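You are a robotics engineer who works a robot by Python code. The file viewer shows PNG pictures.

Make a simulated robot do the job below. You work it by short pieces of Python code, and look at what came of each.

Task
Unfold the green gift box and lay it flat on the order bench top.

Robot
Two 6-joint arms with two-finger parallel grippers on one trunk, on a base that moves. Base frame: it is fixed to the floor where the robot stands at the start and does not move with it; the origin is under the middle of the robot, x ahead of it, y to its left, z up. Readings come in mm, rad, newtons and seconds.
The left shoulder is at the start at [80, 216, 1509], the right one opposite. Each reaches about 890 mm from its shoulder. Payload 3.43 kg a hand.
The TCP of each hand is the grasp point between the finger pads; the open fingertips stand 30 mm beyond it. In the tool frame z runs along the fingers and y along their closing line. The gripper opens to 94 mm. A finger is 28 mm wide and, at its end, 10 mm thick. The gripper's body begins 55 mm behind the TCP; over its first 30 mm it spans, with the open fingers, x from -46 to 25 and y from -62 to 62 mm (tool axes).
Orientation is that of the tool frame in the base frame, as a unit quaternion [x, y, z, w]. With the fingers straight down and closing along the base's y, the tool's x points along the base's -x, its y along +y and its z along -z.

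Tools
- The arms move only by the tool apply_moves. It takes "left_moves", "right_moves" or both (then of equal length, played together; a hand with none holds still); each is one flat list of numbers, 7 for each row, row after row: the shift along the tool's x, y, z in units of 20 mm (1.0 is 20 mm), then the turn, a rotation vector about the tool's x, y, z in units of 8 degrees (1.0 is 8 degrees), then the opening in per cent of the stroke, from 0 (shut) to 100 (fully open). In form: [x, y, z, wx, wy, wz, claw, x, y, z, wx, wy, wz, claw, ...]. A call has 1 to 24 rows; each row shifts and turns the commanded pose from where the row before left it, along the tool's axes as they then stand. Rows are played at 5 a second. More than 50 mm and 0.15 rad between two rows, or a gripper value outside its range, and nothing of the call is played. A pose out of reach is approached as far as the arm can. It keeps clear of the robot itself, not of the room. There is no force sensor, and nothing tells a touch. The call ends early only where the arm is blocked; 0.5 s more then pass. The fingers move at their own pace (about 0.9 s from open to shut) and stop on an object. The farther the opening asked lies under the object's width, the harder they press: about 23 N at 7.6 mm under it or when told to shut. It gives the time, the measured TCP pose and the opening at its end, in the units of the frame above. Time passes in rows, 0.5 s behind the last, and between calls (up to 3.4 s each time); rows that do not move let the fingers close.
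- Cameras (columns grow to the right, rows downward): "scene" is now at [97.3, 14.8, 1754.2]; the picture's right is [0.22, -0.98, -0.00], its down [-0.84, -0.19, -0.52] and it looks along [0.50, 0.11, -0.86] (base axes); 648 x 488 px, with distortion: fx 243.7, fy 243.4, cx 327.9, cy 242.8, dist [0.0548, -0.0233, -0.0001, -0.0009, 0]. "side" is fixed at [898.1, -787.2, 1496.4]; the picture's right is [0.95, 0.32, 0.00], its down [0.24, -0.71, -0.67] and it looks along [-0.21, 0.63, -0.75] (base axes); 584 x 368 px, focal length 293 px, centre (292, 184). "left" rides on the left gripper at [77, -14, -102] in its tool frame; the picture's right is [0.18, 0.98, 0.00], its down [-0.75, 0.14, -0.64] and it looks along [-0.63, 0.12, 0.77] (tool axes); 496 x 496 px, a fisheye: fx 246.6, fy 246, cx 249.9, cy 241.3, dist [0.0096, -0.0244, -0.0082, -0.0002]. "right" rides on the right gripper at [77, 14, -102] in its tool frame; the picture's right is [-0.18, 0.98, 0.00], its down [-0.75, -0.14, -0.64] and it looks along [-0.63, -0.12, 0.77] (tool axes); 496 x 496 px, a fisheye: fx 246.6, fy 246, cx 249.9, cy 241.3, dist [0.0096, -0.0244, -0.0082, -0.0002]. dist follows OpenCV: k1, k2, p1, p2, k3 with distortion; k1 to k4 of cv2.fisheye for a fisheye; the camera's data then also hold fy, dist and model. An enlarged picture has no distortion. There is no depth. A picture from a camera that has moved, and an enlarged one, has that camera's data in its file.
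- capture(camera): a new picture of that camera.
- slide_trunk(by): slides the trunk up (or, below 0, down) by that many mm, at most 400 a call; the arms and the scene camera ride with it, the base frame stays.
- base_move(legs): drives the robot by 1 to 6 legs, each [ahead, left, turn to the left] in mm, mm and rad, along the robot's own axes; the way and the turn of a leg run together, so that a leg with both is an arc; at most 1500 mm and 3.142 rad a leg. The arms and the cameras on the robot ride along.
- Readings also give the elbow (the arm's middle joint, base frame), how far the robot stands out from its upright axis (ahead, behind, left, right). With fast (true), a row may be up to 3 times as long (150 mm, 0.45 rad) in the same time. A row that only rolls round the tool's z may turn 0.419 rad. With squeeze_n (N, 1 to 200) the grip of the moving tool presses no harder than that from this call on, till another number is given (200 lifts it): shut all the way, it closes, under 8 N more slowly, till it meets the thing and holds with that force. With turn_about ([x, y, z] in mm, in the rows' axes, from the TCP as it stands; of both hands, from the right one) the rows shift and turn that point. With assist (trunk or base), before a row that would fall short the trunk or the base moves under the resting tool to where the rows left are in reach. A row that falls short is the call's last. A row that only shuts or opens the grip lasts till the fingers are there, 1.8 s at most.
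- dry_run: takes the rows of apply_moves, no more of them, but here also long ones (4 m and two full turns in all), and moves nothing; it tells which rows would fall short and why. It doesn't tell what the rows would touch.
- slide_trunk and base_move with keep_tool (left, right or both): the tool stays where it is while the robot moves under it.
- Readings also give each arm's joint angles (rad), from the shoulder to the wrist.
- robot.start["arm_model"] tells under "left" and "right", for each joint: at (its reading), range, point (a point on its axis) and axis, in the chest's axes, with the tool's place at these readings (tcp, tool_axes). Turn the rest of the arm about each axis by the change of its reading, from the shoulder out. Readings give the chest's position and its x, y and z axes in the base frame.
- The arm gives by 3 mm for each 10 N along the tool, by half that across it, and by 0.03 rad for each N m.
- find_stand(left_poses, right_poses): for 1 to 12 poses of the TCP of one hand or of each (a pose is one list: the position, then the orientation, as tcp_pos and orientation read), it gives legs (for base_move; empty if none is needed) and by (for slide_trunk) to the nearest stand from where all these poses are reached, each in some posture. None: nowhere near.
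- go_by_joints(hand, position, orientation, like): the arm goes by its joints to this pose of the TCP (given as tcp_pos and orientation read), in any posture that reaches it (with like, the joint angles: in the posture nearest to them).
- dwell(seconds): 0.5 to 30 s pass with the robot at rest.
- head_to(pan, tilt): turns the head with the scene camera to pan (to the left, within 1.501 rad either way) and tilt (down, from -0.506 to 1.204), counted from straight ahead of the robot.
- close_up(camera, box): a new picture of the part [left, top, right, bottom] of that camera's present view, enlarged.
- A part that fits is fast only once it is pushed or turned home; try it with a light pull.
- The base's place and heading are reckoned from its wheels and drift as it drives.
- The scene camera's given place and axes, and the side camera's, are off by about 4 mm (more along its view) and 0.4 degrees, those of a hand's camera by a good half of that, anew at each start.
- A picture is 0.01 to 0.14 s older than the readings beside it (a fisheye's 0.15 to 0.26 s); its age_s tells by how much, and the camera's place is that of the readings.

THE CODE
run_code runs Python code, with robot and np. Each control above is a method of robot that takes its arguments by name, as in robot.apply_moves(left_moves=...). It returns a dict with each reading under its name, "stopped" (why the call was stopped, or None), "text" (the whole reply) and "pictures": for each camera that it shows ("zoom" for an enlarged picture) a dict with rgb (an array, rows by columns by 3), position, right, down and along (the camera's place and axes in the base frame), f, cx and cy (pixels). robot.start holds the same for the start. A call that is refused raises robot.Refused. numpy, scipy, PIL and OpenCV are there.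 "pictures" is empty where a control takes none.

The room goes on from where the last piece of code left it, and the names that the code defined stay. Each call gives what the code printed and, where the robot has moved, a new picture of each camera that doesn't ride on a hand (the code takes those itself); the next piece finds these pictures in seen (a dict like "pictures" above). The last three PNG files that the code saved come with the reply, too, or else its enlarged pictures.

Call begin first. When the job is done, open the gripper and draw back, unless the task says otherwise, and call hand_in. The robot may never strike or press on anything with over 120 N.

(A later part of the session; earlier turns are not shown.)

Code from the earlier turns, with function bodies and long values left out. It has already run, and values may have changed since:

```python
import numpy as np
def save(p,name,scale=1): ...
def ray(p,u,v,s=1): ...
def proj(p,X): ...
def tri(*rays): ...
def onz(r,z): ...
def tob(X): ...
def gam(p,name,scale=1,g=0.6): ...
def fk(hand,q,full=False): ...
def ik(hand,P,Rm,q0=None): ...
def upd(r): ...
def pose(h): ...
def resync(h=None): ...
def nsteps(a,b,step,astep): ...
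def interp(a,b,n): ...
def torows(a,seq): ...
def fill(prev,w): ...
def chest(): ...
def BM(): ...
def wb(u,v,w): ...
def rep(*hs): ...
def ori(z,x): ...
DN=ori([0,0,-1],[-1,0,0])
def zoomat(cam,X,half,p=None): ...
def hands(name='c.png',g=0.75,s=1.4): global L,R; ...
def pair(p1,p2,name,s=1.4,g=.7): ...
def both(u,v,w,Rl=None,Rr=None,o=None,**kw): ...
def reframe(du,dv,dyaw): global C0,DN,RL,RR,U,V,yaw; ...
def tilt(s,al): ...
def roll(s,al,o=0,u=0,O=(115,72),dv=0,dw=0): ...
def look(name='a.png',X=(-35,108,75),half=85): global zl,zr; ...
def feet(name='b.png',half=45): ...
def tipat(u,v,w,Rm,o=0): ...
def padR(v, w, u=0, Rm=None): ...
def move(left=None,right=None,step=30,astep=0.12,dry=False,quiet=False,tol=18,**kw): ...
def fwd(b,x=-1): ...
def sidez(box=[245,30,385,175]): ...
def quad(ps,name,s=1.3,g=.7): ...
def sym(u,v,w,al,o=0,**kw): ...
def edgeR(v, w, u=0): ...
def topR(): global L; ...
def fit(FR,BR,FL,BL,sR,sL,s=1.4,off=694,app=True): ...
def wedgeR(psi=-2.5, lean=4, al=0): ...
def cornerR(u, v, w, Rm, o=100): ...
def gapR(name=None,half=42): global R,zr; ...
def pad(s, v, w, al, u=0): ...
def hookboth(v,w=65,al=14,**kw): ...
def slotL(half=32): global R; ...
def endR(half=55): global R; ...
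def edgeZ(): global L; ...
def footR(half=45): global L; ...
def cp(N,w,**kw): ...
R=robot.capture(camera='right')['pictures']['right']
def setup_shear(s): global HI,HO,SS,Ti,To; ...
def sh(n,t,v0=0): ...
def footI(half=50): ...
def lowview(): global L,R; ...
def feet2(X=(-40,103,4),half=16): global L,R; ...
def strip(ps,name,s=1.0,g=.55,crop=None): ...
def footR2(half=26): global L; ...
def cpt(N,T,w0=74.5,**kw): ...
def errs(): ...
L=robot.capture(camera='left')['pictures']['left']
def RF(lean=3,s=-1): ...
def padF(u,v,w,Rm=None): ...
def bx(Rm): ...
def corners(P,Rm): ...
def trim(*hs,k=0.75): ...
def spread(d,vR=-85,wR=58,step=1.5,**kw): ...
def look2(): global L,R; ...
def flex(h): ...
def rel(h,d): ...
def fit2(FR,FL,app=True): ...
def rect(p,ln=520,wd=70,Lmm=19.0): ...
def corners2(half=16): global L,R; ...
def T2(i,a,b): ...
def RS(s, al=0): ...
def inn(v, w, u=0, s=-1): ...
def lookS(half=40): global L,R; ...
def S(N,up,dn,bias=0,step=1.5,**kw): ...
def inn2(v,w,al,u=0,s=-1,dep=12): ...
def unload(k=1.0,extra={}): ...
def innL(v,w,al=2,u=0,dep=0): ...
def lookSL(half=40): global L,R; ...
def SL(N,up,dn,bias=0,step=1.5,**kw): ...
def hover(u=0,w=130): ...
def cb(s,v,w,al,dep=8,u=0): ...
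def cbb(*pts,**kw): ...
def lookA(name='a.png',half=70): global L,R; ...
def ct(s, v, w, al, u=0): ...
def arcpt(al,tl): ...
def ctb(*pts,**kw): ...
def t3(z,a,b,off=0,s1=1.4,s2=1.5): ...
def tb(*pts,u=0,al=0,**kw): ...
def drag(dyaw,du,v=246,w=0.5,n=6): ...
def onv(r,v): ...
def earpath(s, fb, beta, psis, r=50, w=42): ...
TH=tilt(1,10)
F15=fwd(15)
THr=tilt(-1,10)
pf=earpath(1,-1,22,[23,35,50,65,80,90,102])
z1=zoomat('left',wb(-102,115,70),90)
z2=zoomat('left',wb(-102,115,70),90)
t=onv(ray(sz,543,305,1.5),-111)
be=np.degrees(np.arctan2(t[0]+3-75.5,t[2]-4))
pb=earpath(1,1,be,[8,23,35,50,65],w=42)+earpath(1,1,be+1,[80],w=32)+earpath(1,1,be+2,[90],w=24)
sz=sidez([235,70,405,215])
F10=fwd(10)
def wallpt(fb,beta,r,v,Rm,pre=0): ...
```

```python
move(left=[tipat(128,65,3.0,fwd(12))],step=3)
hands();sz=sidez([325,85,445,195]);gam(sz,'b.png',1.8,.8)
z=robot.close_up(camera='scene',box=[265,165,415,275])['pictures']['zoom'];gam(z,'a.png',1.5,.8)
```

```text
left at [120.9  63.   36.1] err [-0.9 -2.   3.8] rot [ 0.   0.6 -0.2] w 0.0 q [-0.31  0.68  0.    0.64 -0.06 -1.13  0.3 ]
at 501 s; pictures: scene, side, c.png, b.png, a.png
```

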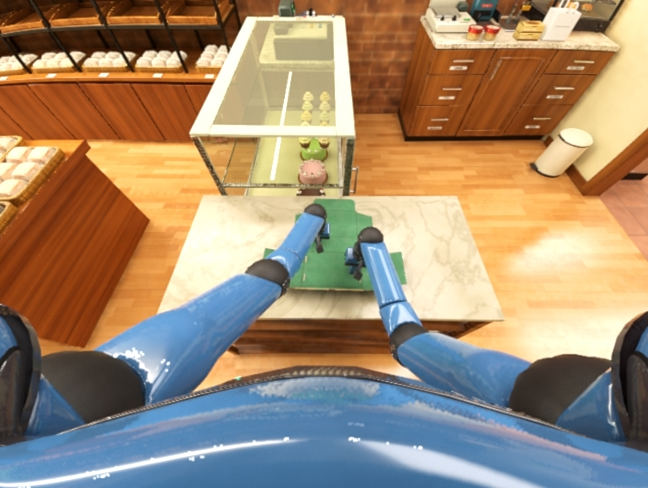

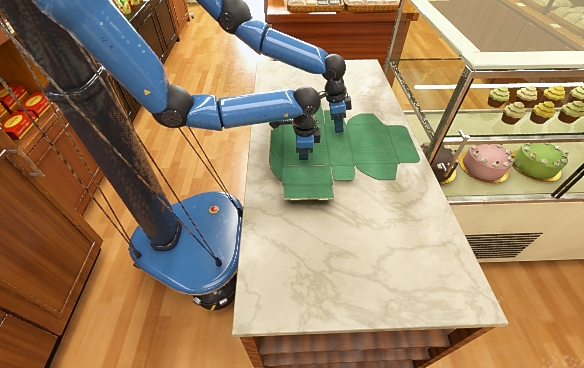

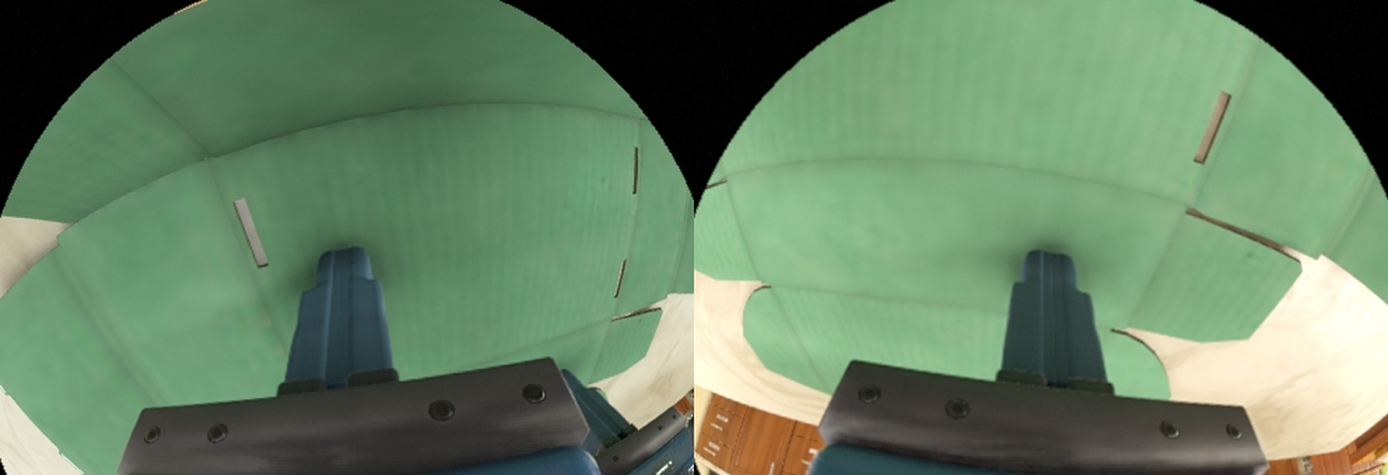

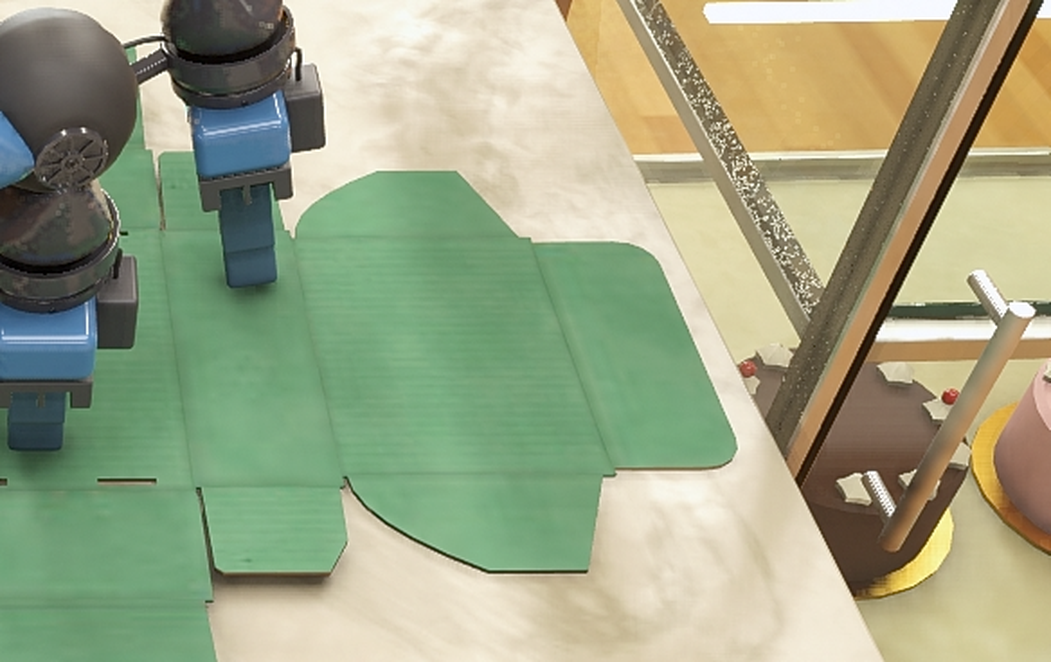

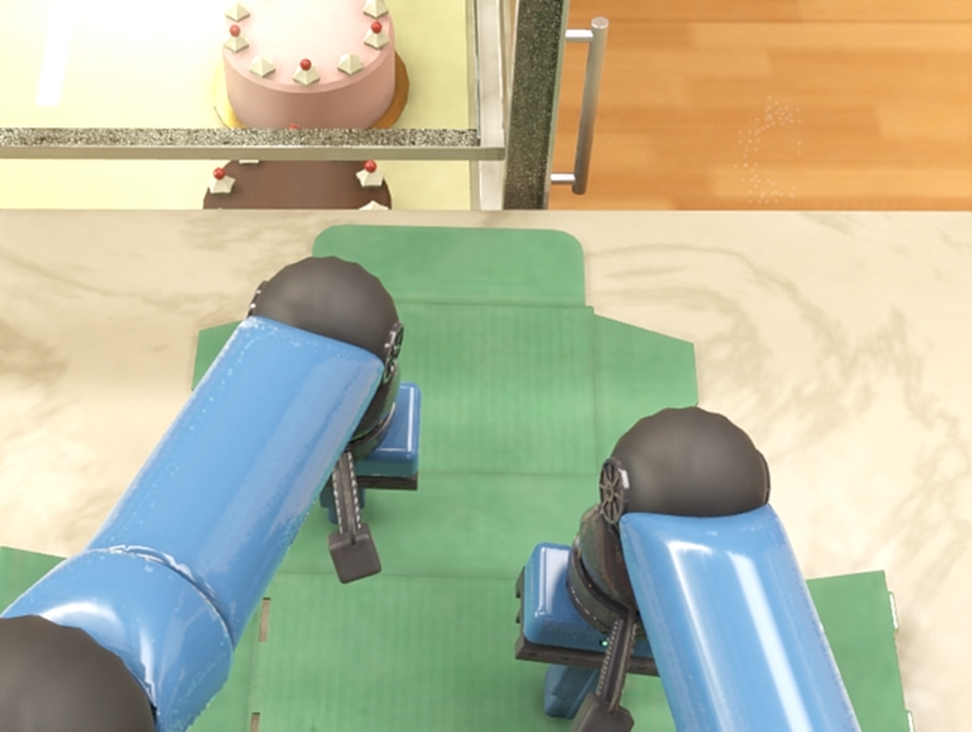

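```python
move(left=[tipat(125,65,25,fwd(12))],step=4,quiet=True);trim('left')
move(left=[tipat(40,75,60,fwd(5)),tipat(-70,70,60,DN)],step=20,quiet=True)
z=sidez([325,85,445,195]);gam(z,'a.png',1.5,.8)
move(left=[wallpt(-1,b,60,70,DN) for b in (20,30,40,50,60,70,80)]+[tipat(-122,70,0,DN)],step=5)
hands();sz=sidez([235,70,425,215]);gam(sz,'b.png',1.5,.8)
```

```text
left at [-120.4   71.    33.9] err [1.6 1.  3.9] rot [ 0.1 -0.2 -0. ] w 0.0 q [-0.46  0.01  0.    1.65 -0.   -1.66  0.42]
at 510 s; pictures: scene, side, a.png, c.png, b.png
```

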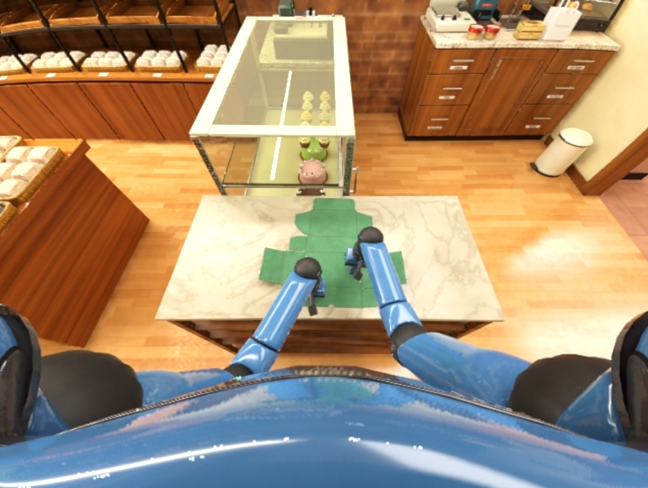

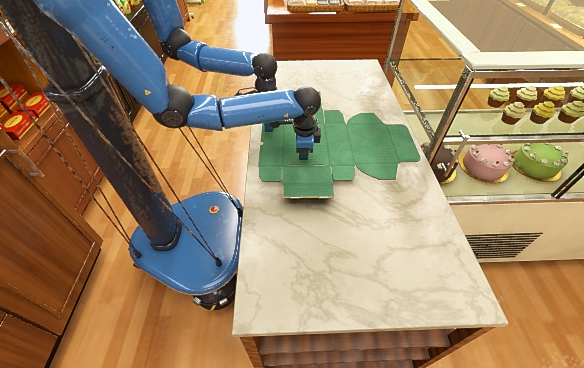

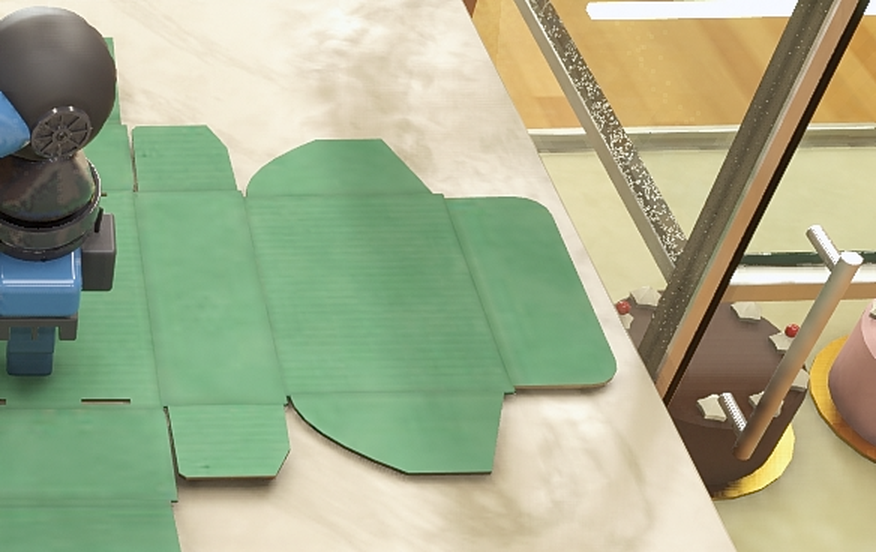

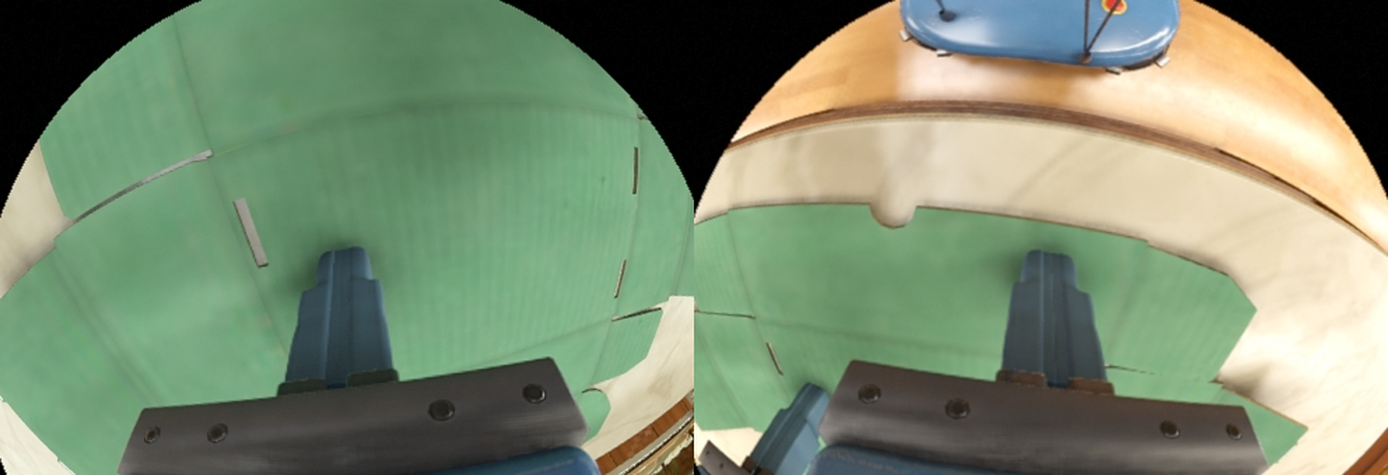

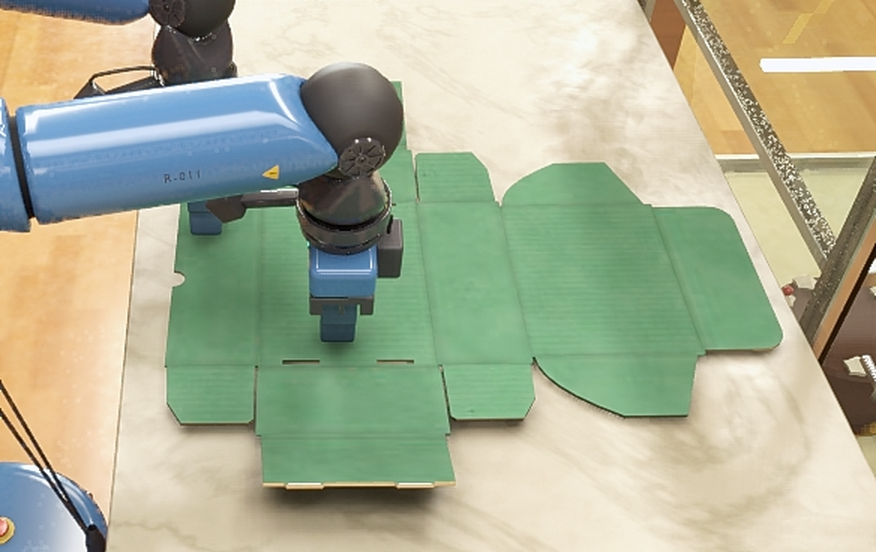

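```python
move(left=[tipat(-118,70,30,DN)],step=4,quiet=True);trim('left')
move(left=[tipat(-20,60,50,TH)],step=20,quiet=True)
sz0=sidez([245,115,385,215]);gam(sz0,'a.png',1.8,.8)
move(right=[tipat(-5,-72,15,THr)],step=5,quiet=True);trim('right')
move(right=[tipat(0,-200,55,THr),tipat(0,-240,45,THr)],left=[tipat(0,-20,50,TH),tipat(0,-150,40,tilt(1,20))],step=20,quiet=True)
move(right=[tipat(0,-255,20,tilt(-1,18)),tipat(0,-258,-2,tilt(-1,18))],left=[tipat(0,-190,25,tilt(1,22)),tipat(0,-200,-2,tilt(1,22))],step=4)
hands()
upd(robot.dwell(seconds=15))
move(right=[tipat(0,-256,60,tilt(-1,18))],left=[tipat(0,-160,60,tilt(1,22))],step=5)
sz=sidez([245,115,385,215]);gam(sz,'b.png',1.8,.8)
```

```text
left at [   1.9 -186.    32.6] err [1.9 2.8 6.8] rot [ 0.3  0.2 -0.1] w 0.0 q [-0.66  0.79  0.    0.37  0.37 -0.97  0.44]
right at [   0.3 -265.1   32.9] err [0.3 2.2 6.4] rot [-0.5 -0.5 -0.3] w 0.0 q [ 0.3   0.28  0.    1.27  0.3  -1.62 -0.25]
left at [   0.7 -149.9   88.6] err [ 0.7 -1.1  0.8] rot [ 0.1  0.1 -0.1] w 0.0 q [-0.61  0.54  0.    1.02  0.33 -1.36  0.53]
right at [   0.4 -266.4   88.5] err [ 0.4 -1.1 -0. ] rot [-0.4  0.1 -0.4] w 0.0 q [ 0.29  0.26  0.    1.48  0.31 -1.81 -0.19]
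at 542 s; pictures: scene, side, a.png, c.png, b.png
```

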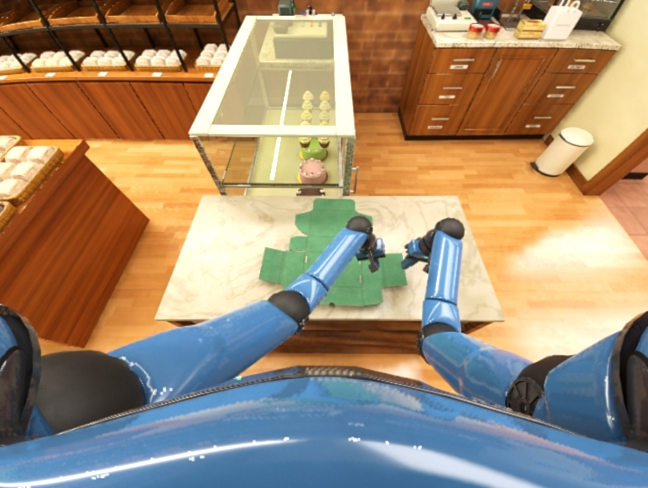

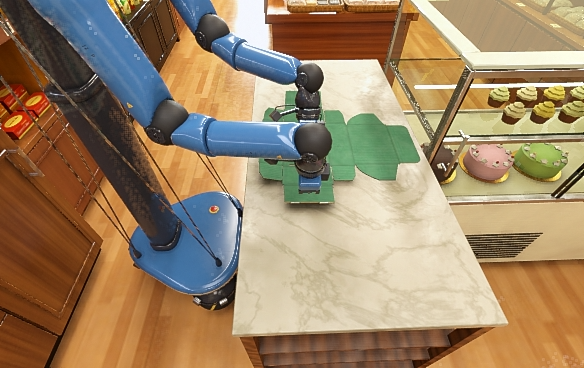

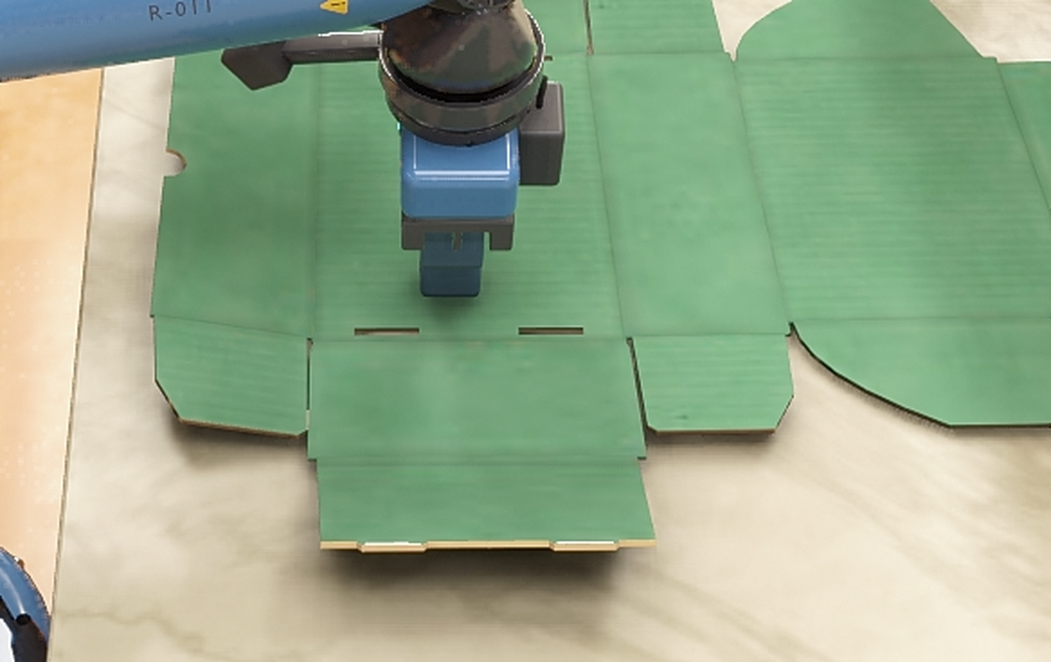

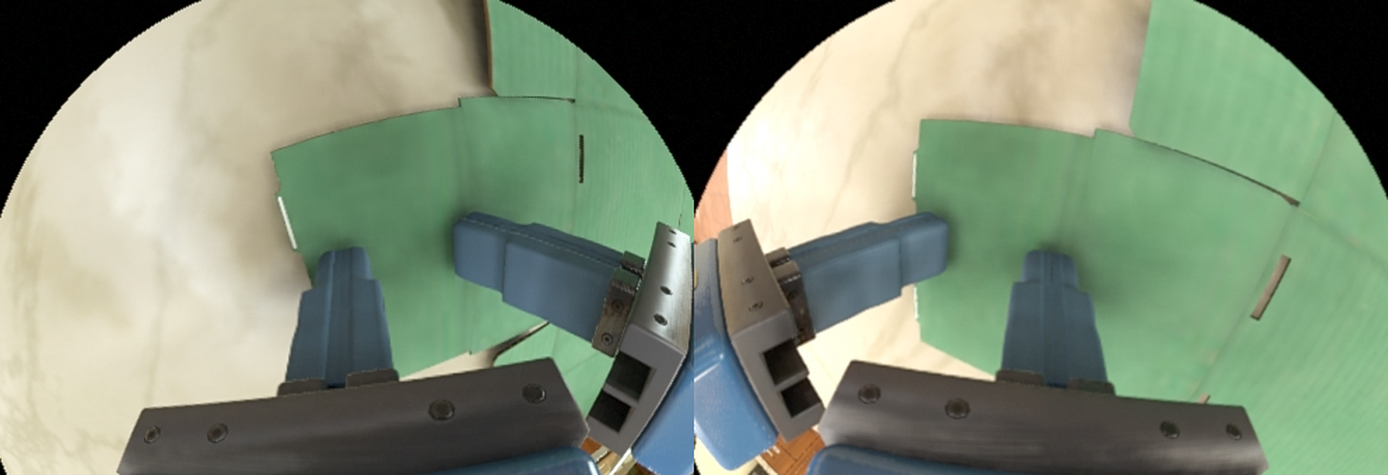

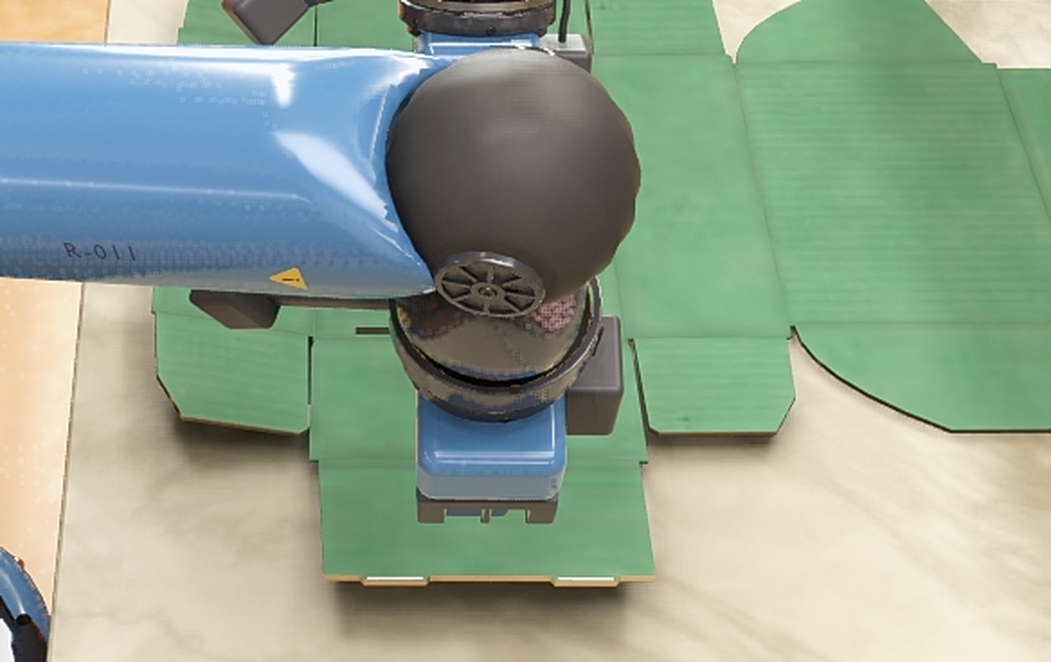

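```python
za=sidez([270,160,350,215])
upd(robot.dwell(seconds=20))
zb=sidez([270,160,350,215])
pair(za,zb,'a.png',1.3,.8)
print(np.abs(za['rgb'].astype(int)-zb['rgb']).mean())
```

```text
1.5166440217391304
at 562 s; pictures: scene, side, a.png
```

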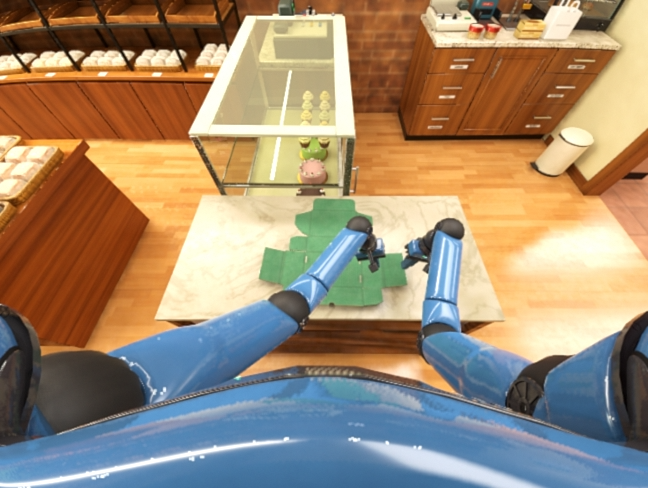

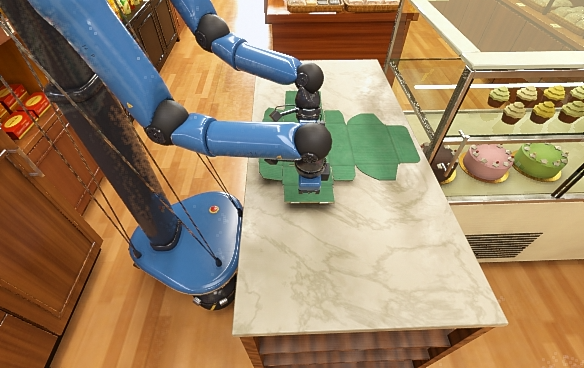

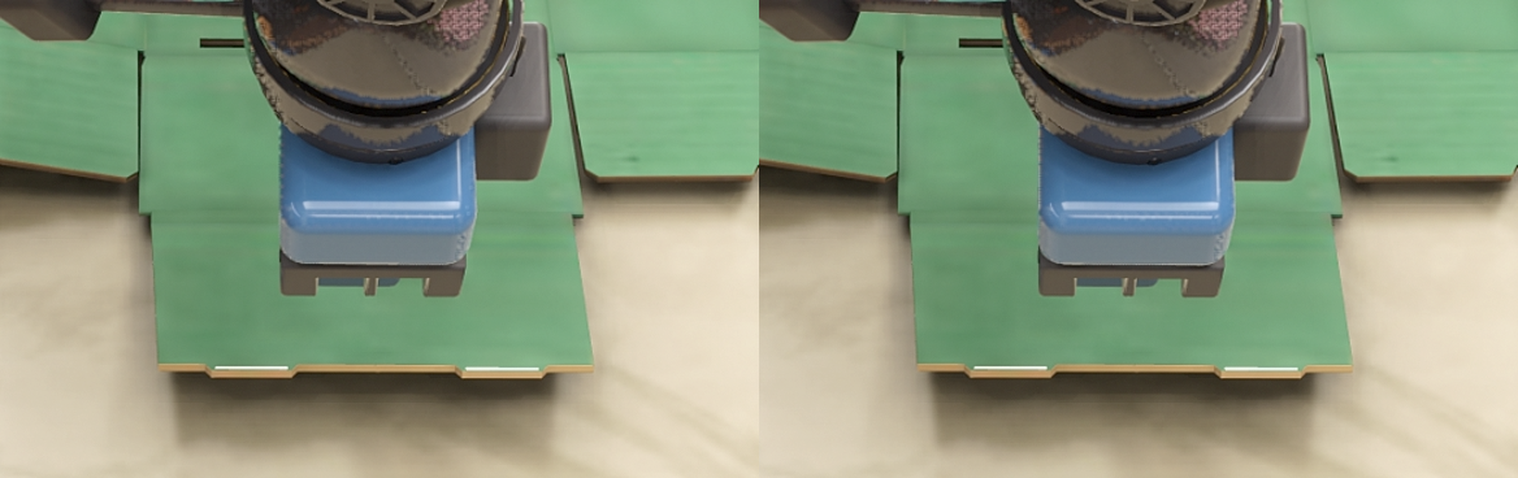

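```python
trim('left','right')
move(left=[tipat(0,0,70,TH),tipat(0,235,65,DN)],right=[tipat(0,-230,55,THr),tipat(0,-198,40,DN)],step=25,quiet=True)
def both_z(name):
    global L,R
    L=robot.capture(camera='left')['pictures']['left'];R=robot.capture(camera='right')['pictures']['right']
    a=zoomat('right',wb(-40,-215,5),90,R);b=zoomat('left',wb(-40,215,5),90,L);pair(a,b,name,1.4);return a,b
move(left=[tipat(0,242,20,DN),tipat(0,244,-1,DN)],right=[tipat(0,-198,15,DN),tipat(0,-198,-4,DN)],step=4)
zf=both_z('a.png');szf=sidez([240,70,400,220])
upd(robot.dwell(seconds=30))
move(left=[tipat(0,230,80,DN)],right=[tipat(0,-198,80,DN)],step=6)
sz=sidez([240,70,400,220]);pair(szf,sz,'b.png',1.3,.8)
z=robot.close_up(camera='scene',box=[245,185,425,320])['pictures']['zoom'];gam(z,'c.png',1.5,.8)
```

```text
left at [1.000e-01 2.437e+02 3.210e+01] err [ 0.1 -0.3  3.1] rot [ 0.   0.  -0.3] w 0.0 q [ 0.02  0.27  0.    1.31  0.   -1.58 -0.06]
right at [   0.7 -198.4   33.4] err [ 0.7 -0.4  7.4] rot [-0.  -0.2 -0.3] w 0.0 q [-0.    0.23  0.    1.37 -0.   -1.6   0.04]
left at [ -0.4 230.4 109.2] err [-0.4  0.4 -0.8] rot [ 0.   0.2 -0.2] w 0.0 q [-0.01  0.27  0.    1.55  0.   -1.83 -0.03]
right at [  -1.2 -196.4  110.1] err [-1.2  1.6  0.1] rot [ 0.   0.1 -0.4] w 0.0 q [-0.    0.23  0.    1.62  0.   -1.85  0.04]
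at 603 s; pictures: scene, side, a.png, b.png, c.png
```

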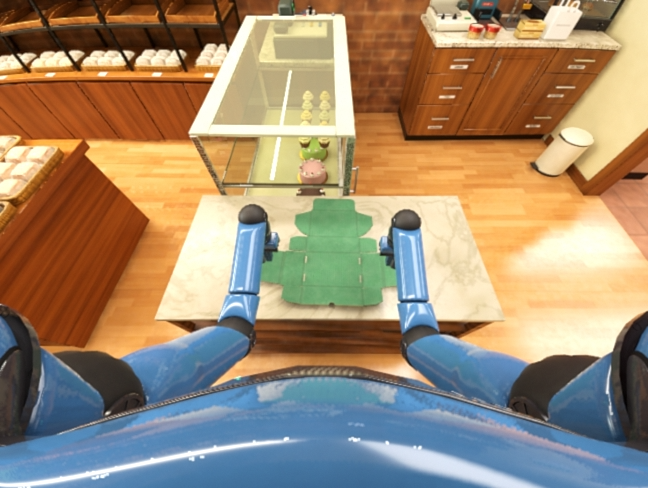

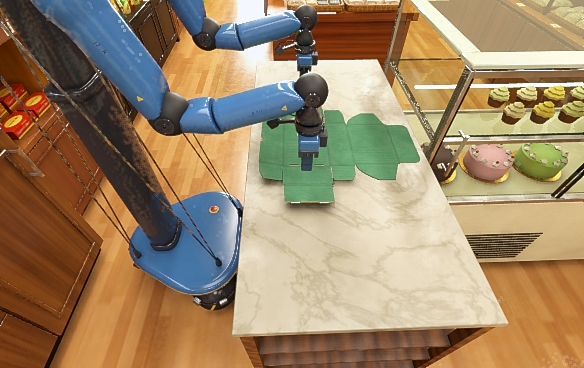

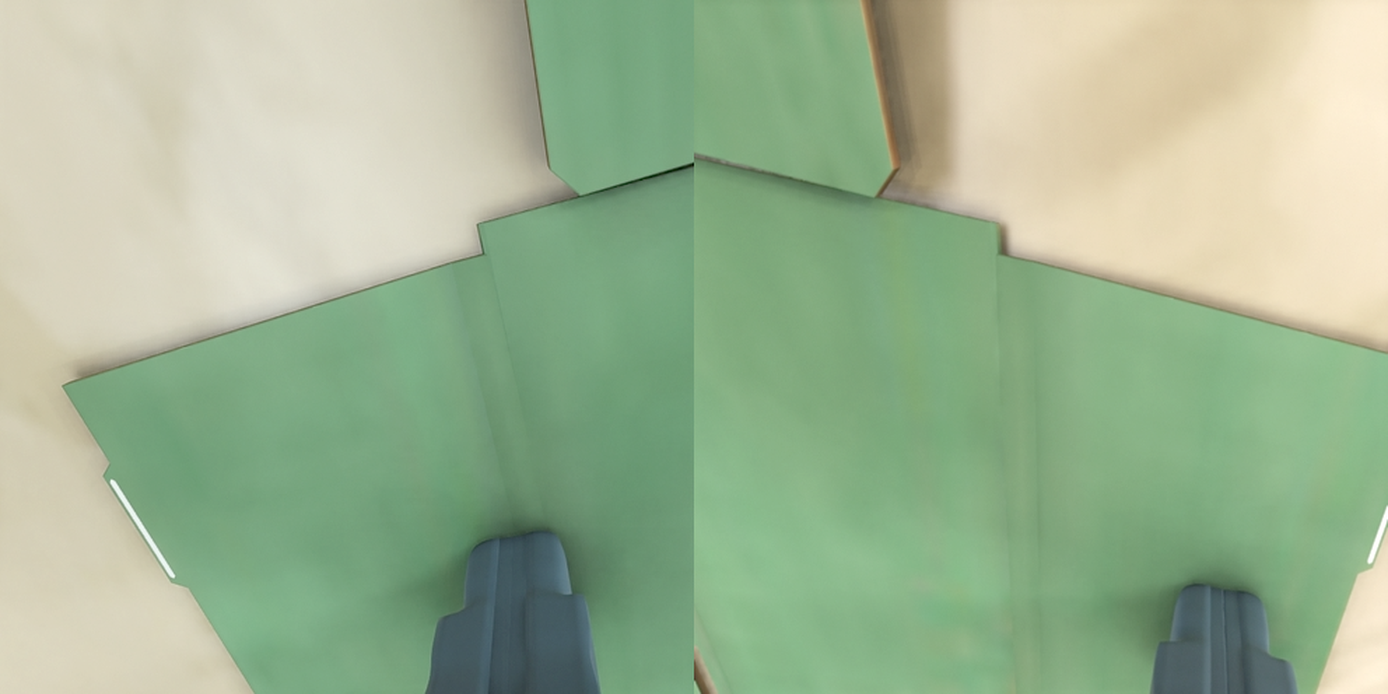

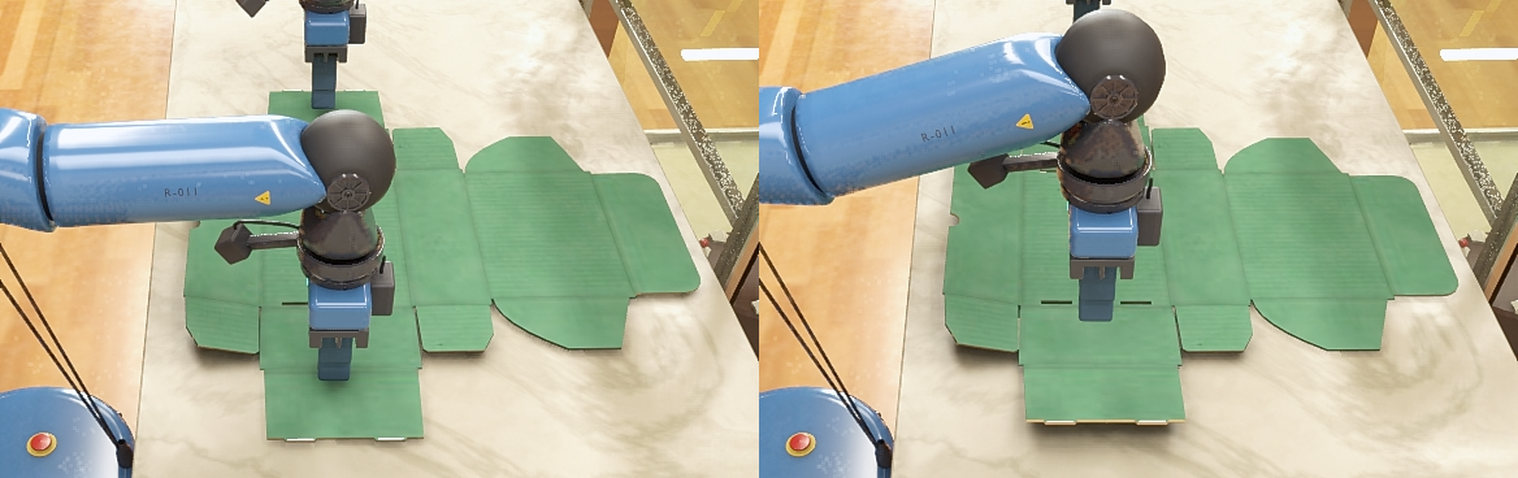

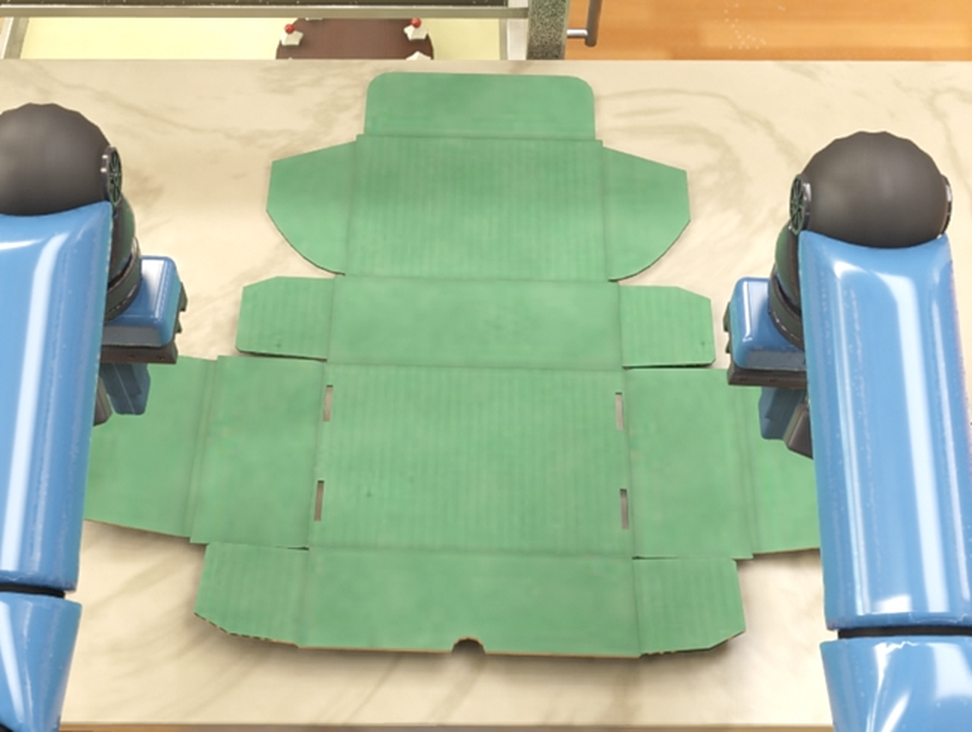

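```python
def frontview(name='a.png',v=205):
    move(left=[(wb(-105,v,72),fwd(35),100)],right=[(wb(-105,-v,72),fwd(35),100)],quiet=True)
    global L,R,fr,fl
    L=robot.capture(camera='left')['pictures']['left'];R=robot.capture(camera='right')['pictures']['right']
    fr=zoomat('right',wb(-72,-200,10),125,R);fl=zoomat('left',wb(-72,200,10),125,L)
    gam({'rgb':np.hstack([fl['rgb'][::-1,::-1],fr['rgb'][::-1,::-1]])},name,1.5,.75)
frontview('a.png')
move(left=[tipat(-40,198,50,DN)],right=[tipat(-40,-198,50,DN)],quiet=True);trim('left','right')
for u in (-48,0,48):
    move(left=[tipat(u,197,22,DN)],right=[tipat(u,-198,22,DN)],step=15,quiet=True)
    move(left=[tipat(u,197,-5,DN)],right=[tipat(u,-198,-5,DN)],step=5)
    upd(robot.dwell(seconds=1))
    move(left=[tipat(u,197,22,DN)],right=[tipat(u,-198,22,DN)],step=8,quiet=True)
move(left=[tipat(20,198,55,DN)],right=[tipat(20,-198,55,DN)],quiet=True)
frontview('b.png')
```

```text
left at [-49.  198.5  32.6] err [-1.   1.5  7.6] rot [ 0.3 -0.3 -0. ] w 0.1 q [-0.09  0.13  0.    1.5  -0.   -1.63  0.05]
right at [ -48.5 -197.7   31.6] err [-0.5  0.3  6.6] rot [-0.3 -0.3 -0.3] w 0.0 q [-0.01  0.09  0.    1.56 -0.   -1.64  0.05]
left at [ -1.  197.2  33.3] err [-1.   0.2  8.3] rot [ 0.2 -0.3 -0. ] w 0.1 q [-0.08  0.27  0.    1.31 -0.   -1.58  0.05]
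right at [  -0.5 -198.2   31.6] err [-0.5 -0.2  6.6] rot [-0.2 -0.3 -0.2] w 0.0 q [-0.    0.22  0.    1.38 -0.   -1.6   0.04]
left at [ 47.5 197.9  32. ] err [-0.5  0.9  7. ] rot [ 0.2 -0.1 -0. ] w 0.1 q [-0.08  0.43  0.    1.08 -0.   -1.5   0.04]
right at [  47.8 -199.1   32.8] err [-0.2 -1.1  7.8] rot [-0.1 -0.5 -0.2] w 0.0 q [ 0.    0.38  0.    1.16 -0.   -1.53  0.04]
at 625 s; pictures: scene, side, a.png, b.png
```

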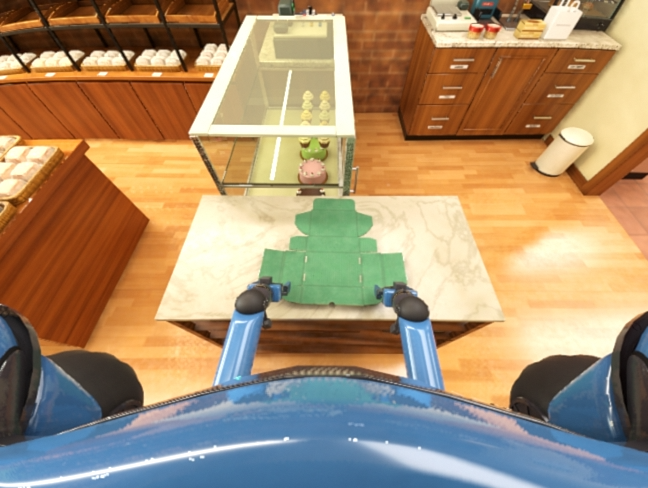

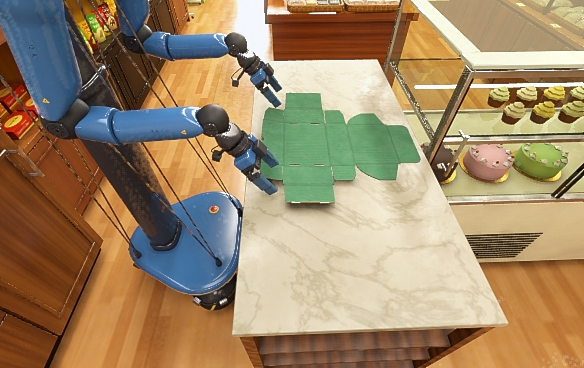

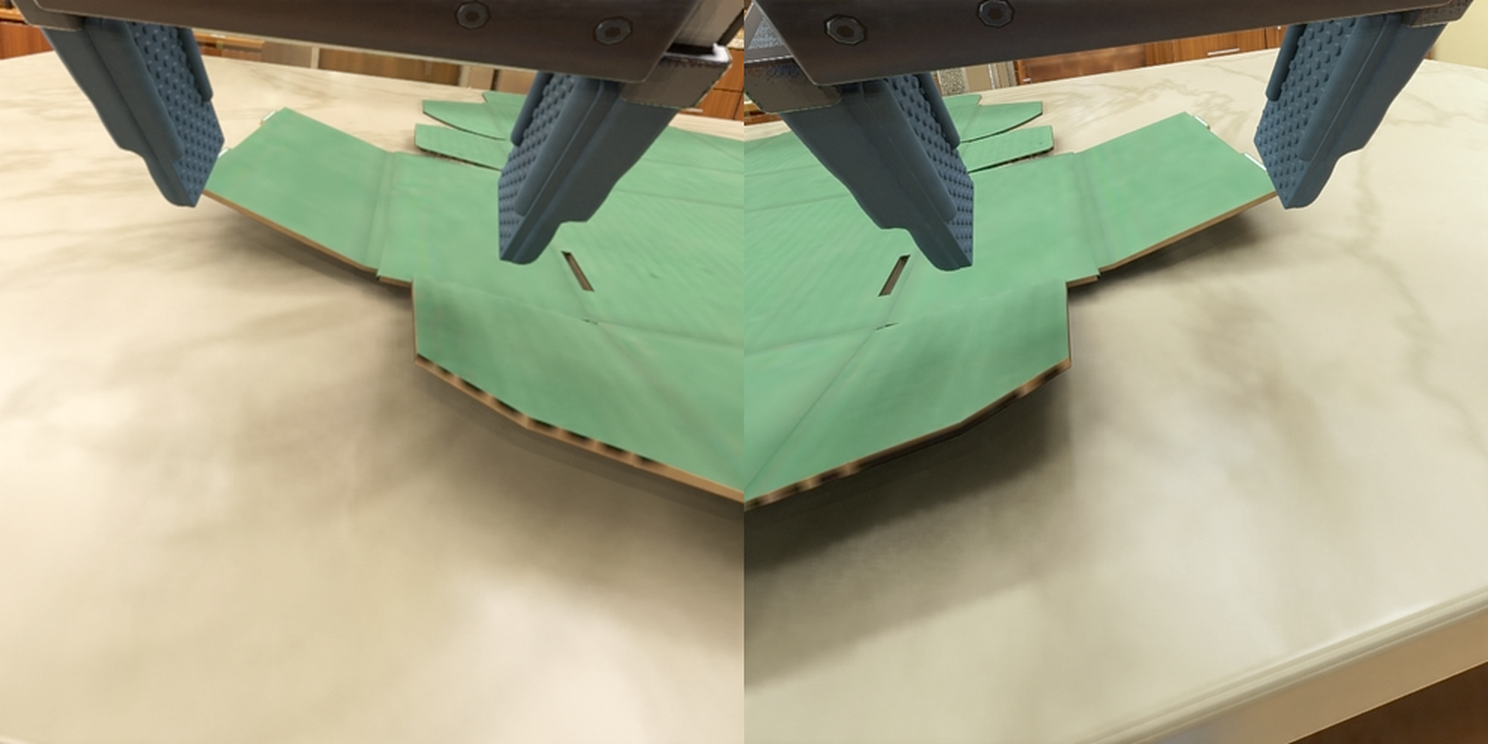

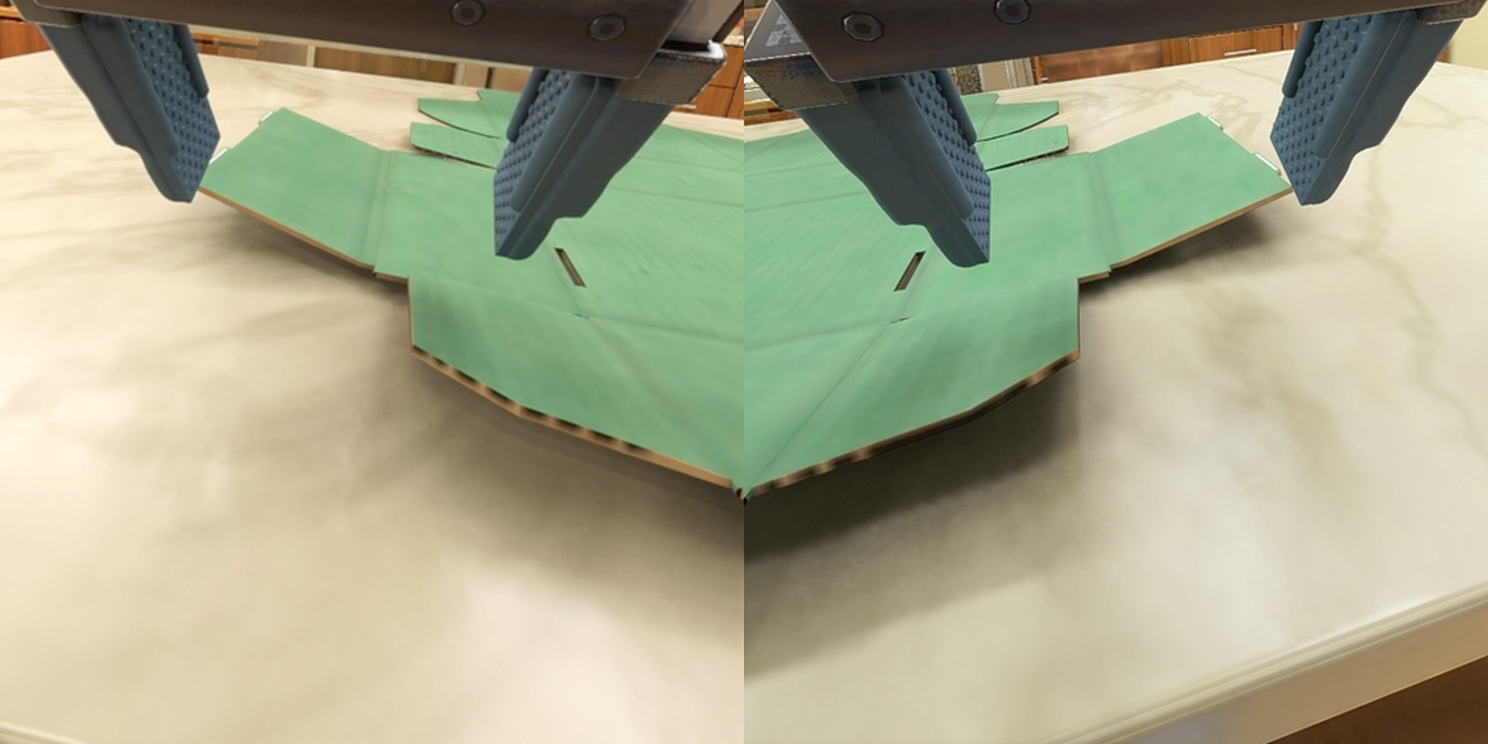

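```python
sz=sidez([245,80,395,215]);gam(sz,'a.png',2.2,.8)
def fray(x,y):
    p=fl if x<744 else fr
    return ray(p,744-(x%744),744-y,1.5)
def onu(r,u):
    o,d=r;o2=BM().T@(o-wb(0,0,0));d2=BM().T@d;t=(u-o2[0])/d2[0];return (o2+t*d2).round(1)
for n,p,u in [('L free back',(287,108),68.5),('L O back',(390,153),74.5),('L free front',(198,188),-68.5),('L O front',(375,272),-74.5),('L hinge front',(587,317),-75.5),('R free back',(1201,112),68.5),('R O back',(1088,152),74.5),('R free front',(1293,187),-68.5),('R O front',(1110,273),-74.5),('R hinge front',(895,322),-75.5)]:
    print(n,onu(fray(*p),u))
```

```text
L free back [ 68.5 269.4  26.8]
L O back [ 74.5 196.6   3.8]
L free front [-68.5 267.   29.1]
L O front [-74.5 193.9  10.3]
L hinge front [-75.5 117.9   8.5]
R free back [  68.5 -269.5   25. ]
R O back [  74.5 -190.     6.3]
R free front [ -68.5 -268.5   29.5]
R O front [ -74.5 -192.3    9.9]
R hinge front [ -75.5 -114.7    6.6]
at 625 s; pictures: a.png
```

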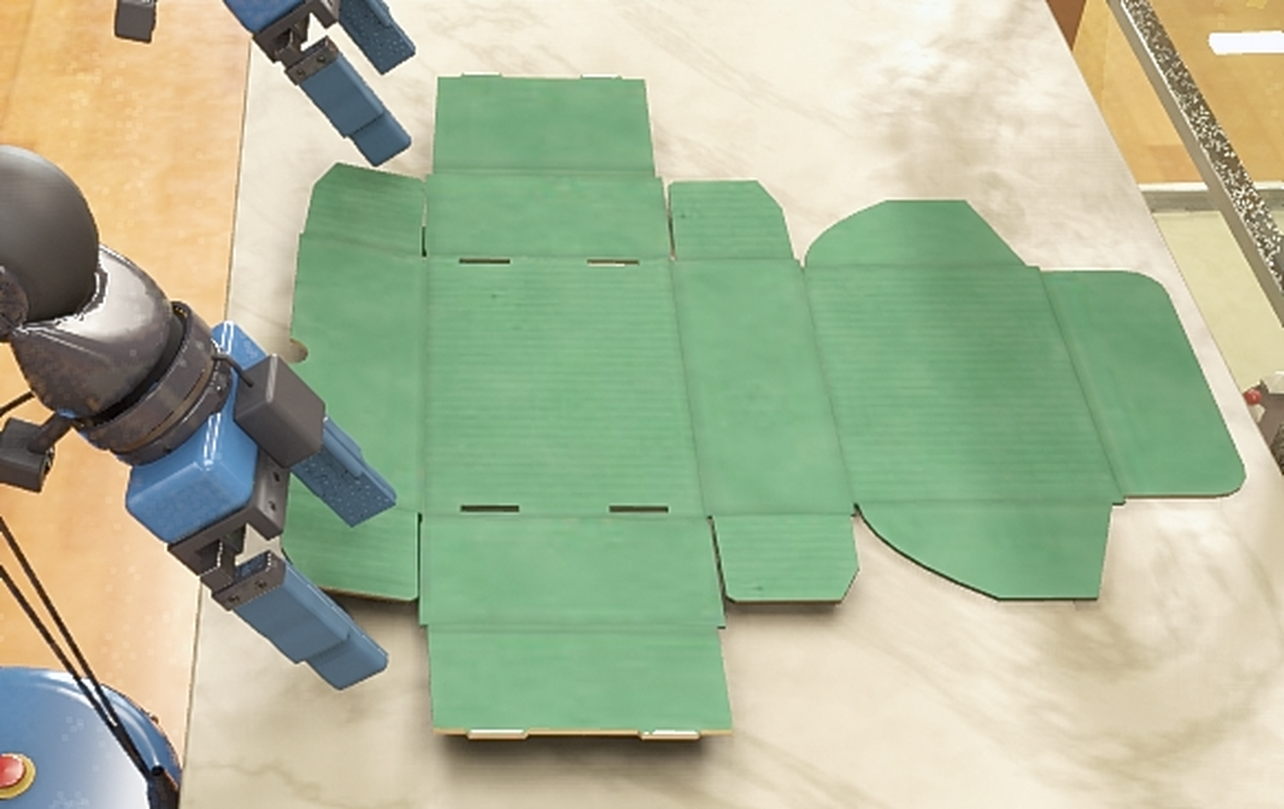

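```python
def HN(s): return 'left' if s>0 else 'right'
def fork(s,v,w,al,gap): return tipat(0,s*v,w,tilt(s,al),100*gap/94)
def fork_edge(s,alpha,al,e,gap):
    a=np.radians(alpha);t=np.radians(al);E=np.array([114+157*np.cos(a),1.5+157*np.sin(a)])
    n=np.array([np.cos(t),-np.sin(t)]);z=np.array([-np.sin(t),-np.cos(t)])
    c=E-(gap/2-1.4)*n+e*z;return fork(s,c[0],c[1],al,gap)
def fork_K(s,aout,gam_,d,gap):
    a=np.radians(aout);g=np.radians(gam_);K=np.array([114+86.3*np.cos(a),1.5+86.3*np.sin(a)])
    c=K+d*np.array([np.cos(g),np.sin(g)]);return fork(s,c[0],c[1],90-gam_,gap)
s=-1
up=[fork_edge(s,a,al,e,28) for a,al,e in [(12,50,19),(20,50,22),(30,50,26),(40,43,30),(50,33,30),(60,23,30)]]
ob=[fork_K(s,55,67,46,7),fork_K(s,55,67,14,6),fork_K(s,55,50,14,6),fork_K(s,55,35,14,6)]
print(move(right=[tipat(-60,-260,70,tilt(-1,20),30),fork(s,285,45,50,28),fork(s,275,19.5,50,28),fork(s,247,19.5,50,28)]+up+ob,dry=True))
move(left=[tipat(-60,150,70,DN),tipat(0,-20,30,TH)],right=[tipat(-60,-260,70,tilt(-1,20),30),fork(s,290,45,50,28)],quiet=True)
trim('left','right')
move(left=[tipat(0,-20,10,TH),tipat(0,-20,-1.5,TH)],right=[fork(s,280,25,50,28),fork(s,275,19.5,50,28)],step=5)
move(right=[fork(s,247,19.5,50,28)],step=5)
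hands()
```

```text
right 31 rows; worst 0.0 at 5 [ -60.  -270.3   98.2] [ 0.36  0.11  0.    1.7   0.35 -1.91 -0.23] qend [ 0.38  0.31  0.    1.2   0.92 -1.81 -0.26] maxjump 0.24
True
left at [  0.5 -15.9  33.7] err [ 0.5 -1.1  5.7] rot [ 0.1 -0.4  0.2] w 0.0 q [-0.45  0.4   0.    1.11  0.16 -1.44  0.4 ]
right at [  -0.9 -297.4   37.7] err [-0.9  0.6 -1.1] rot [-0.   0.  -0.4] w 28.4 q [ 0.54  0.5   0.    0.74  0.74 -1.71 -0.58]
right at [  -2.5 -269.7   39. ] err [-2.5  0.3  0.2] rot [-0.  -0.  -0.3] w 28.4 q [ 0.49  0.44  0.    0.84  0.77 -1.71 -0.51]
at 633 s; pictures: scene, side, c.png
```

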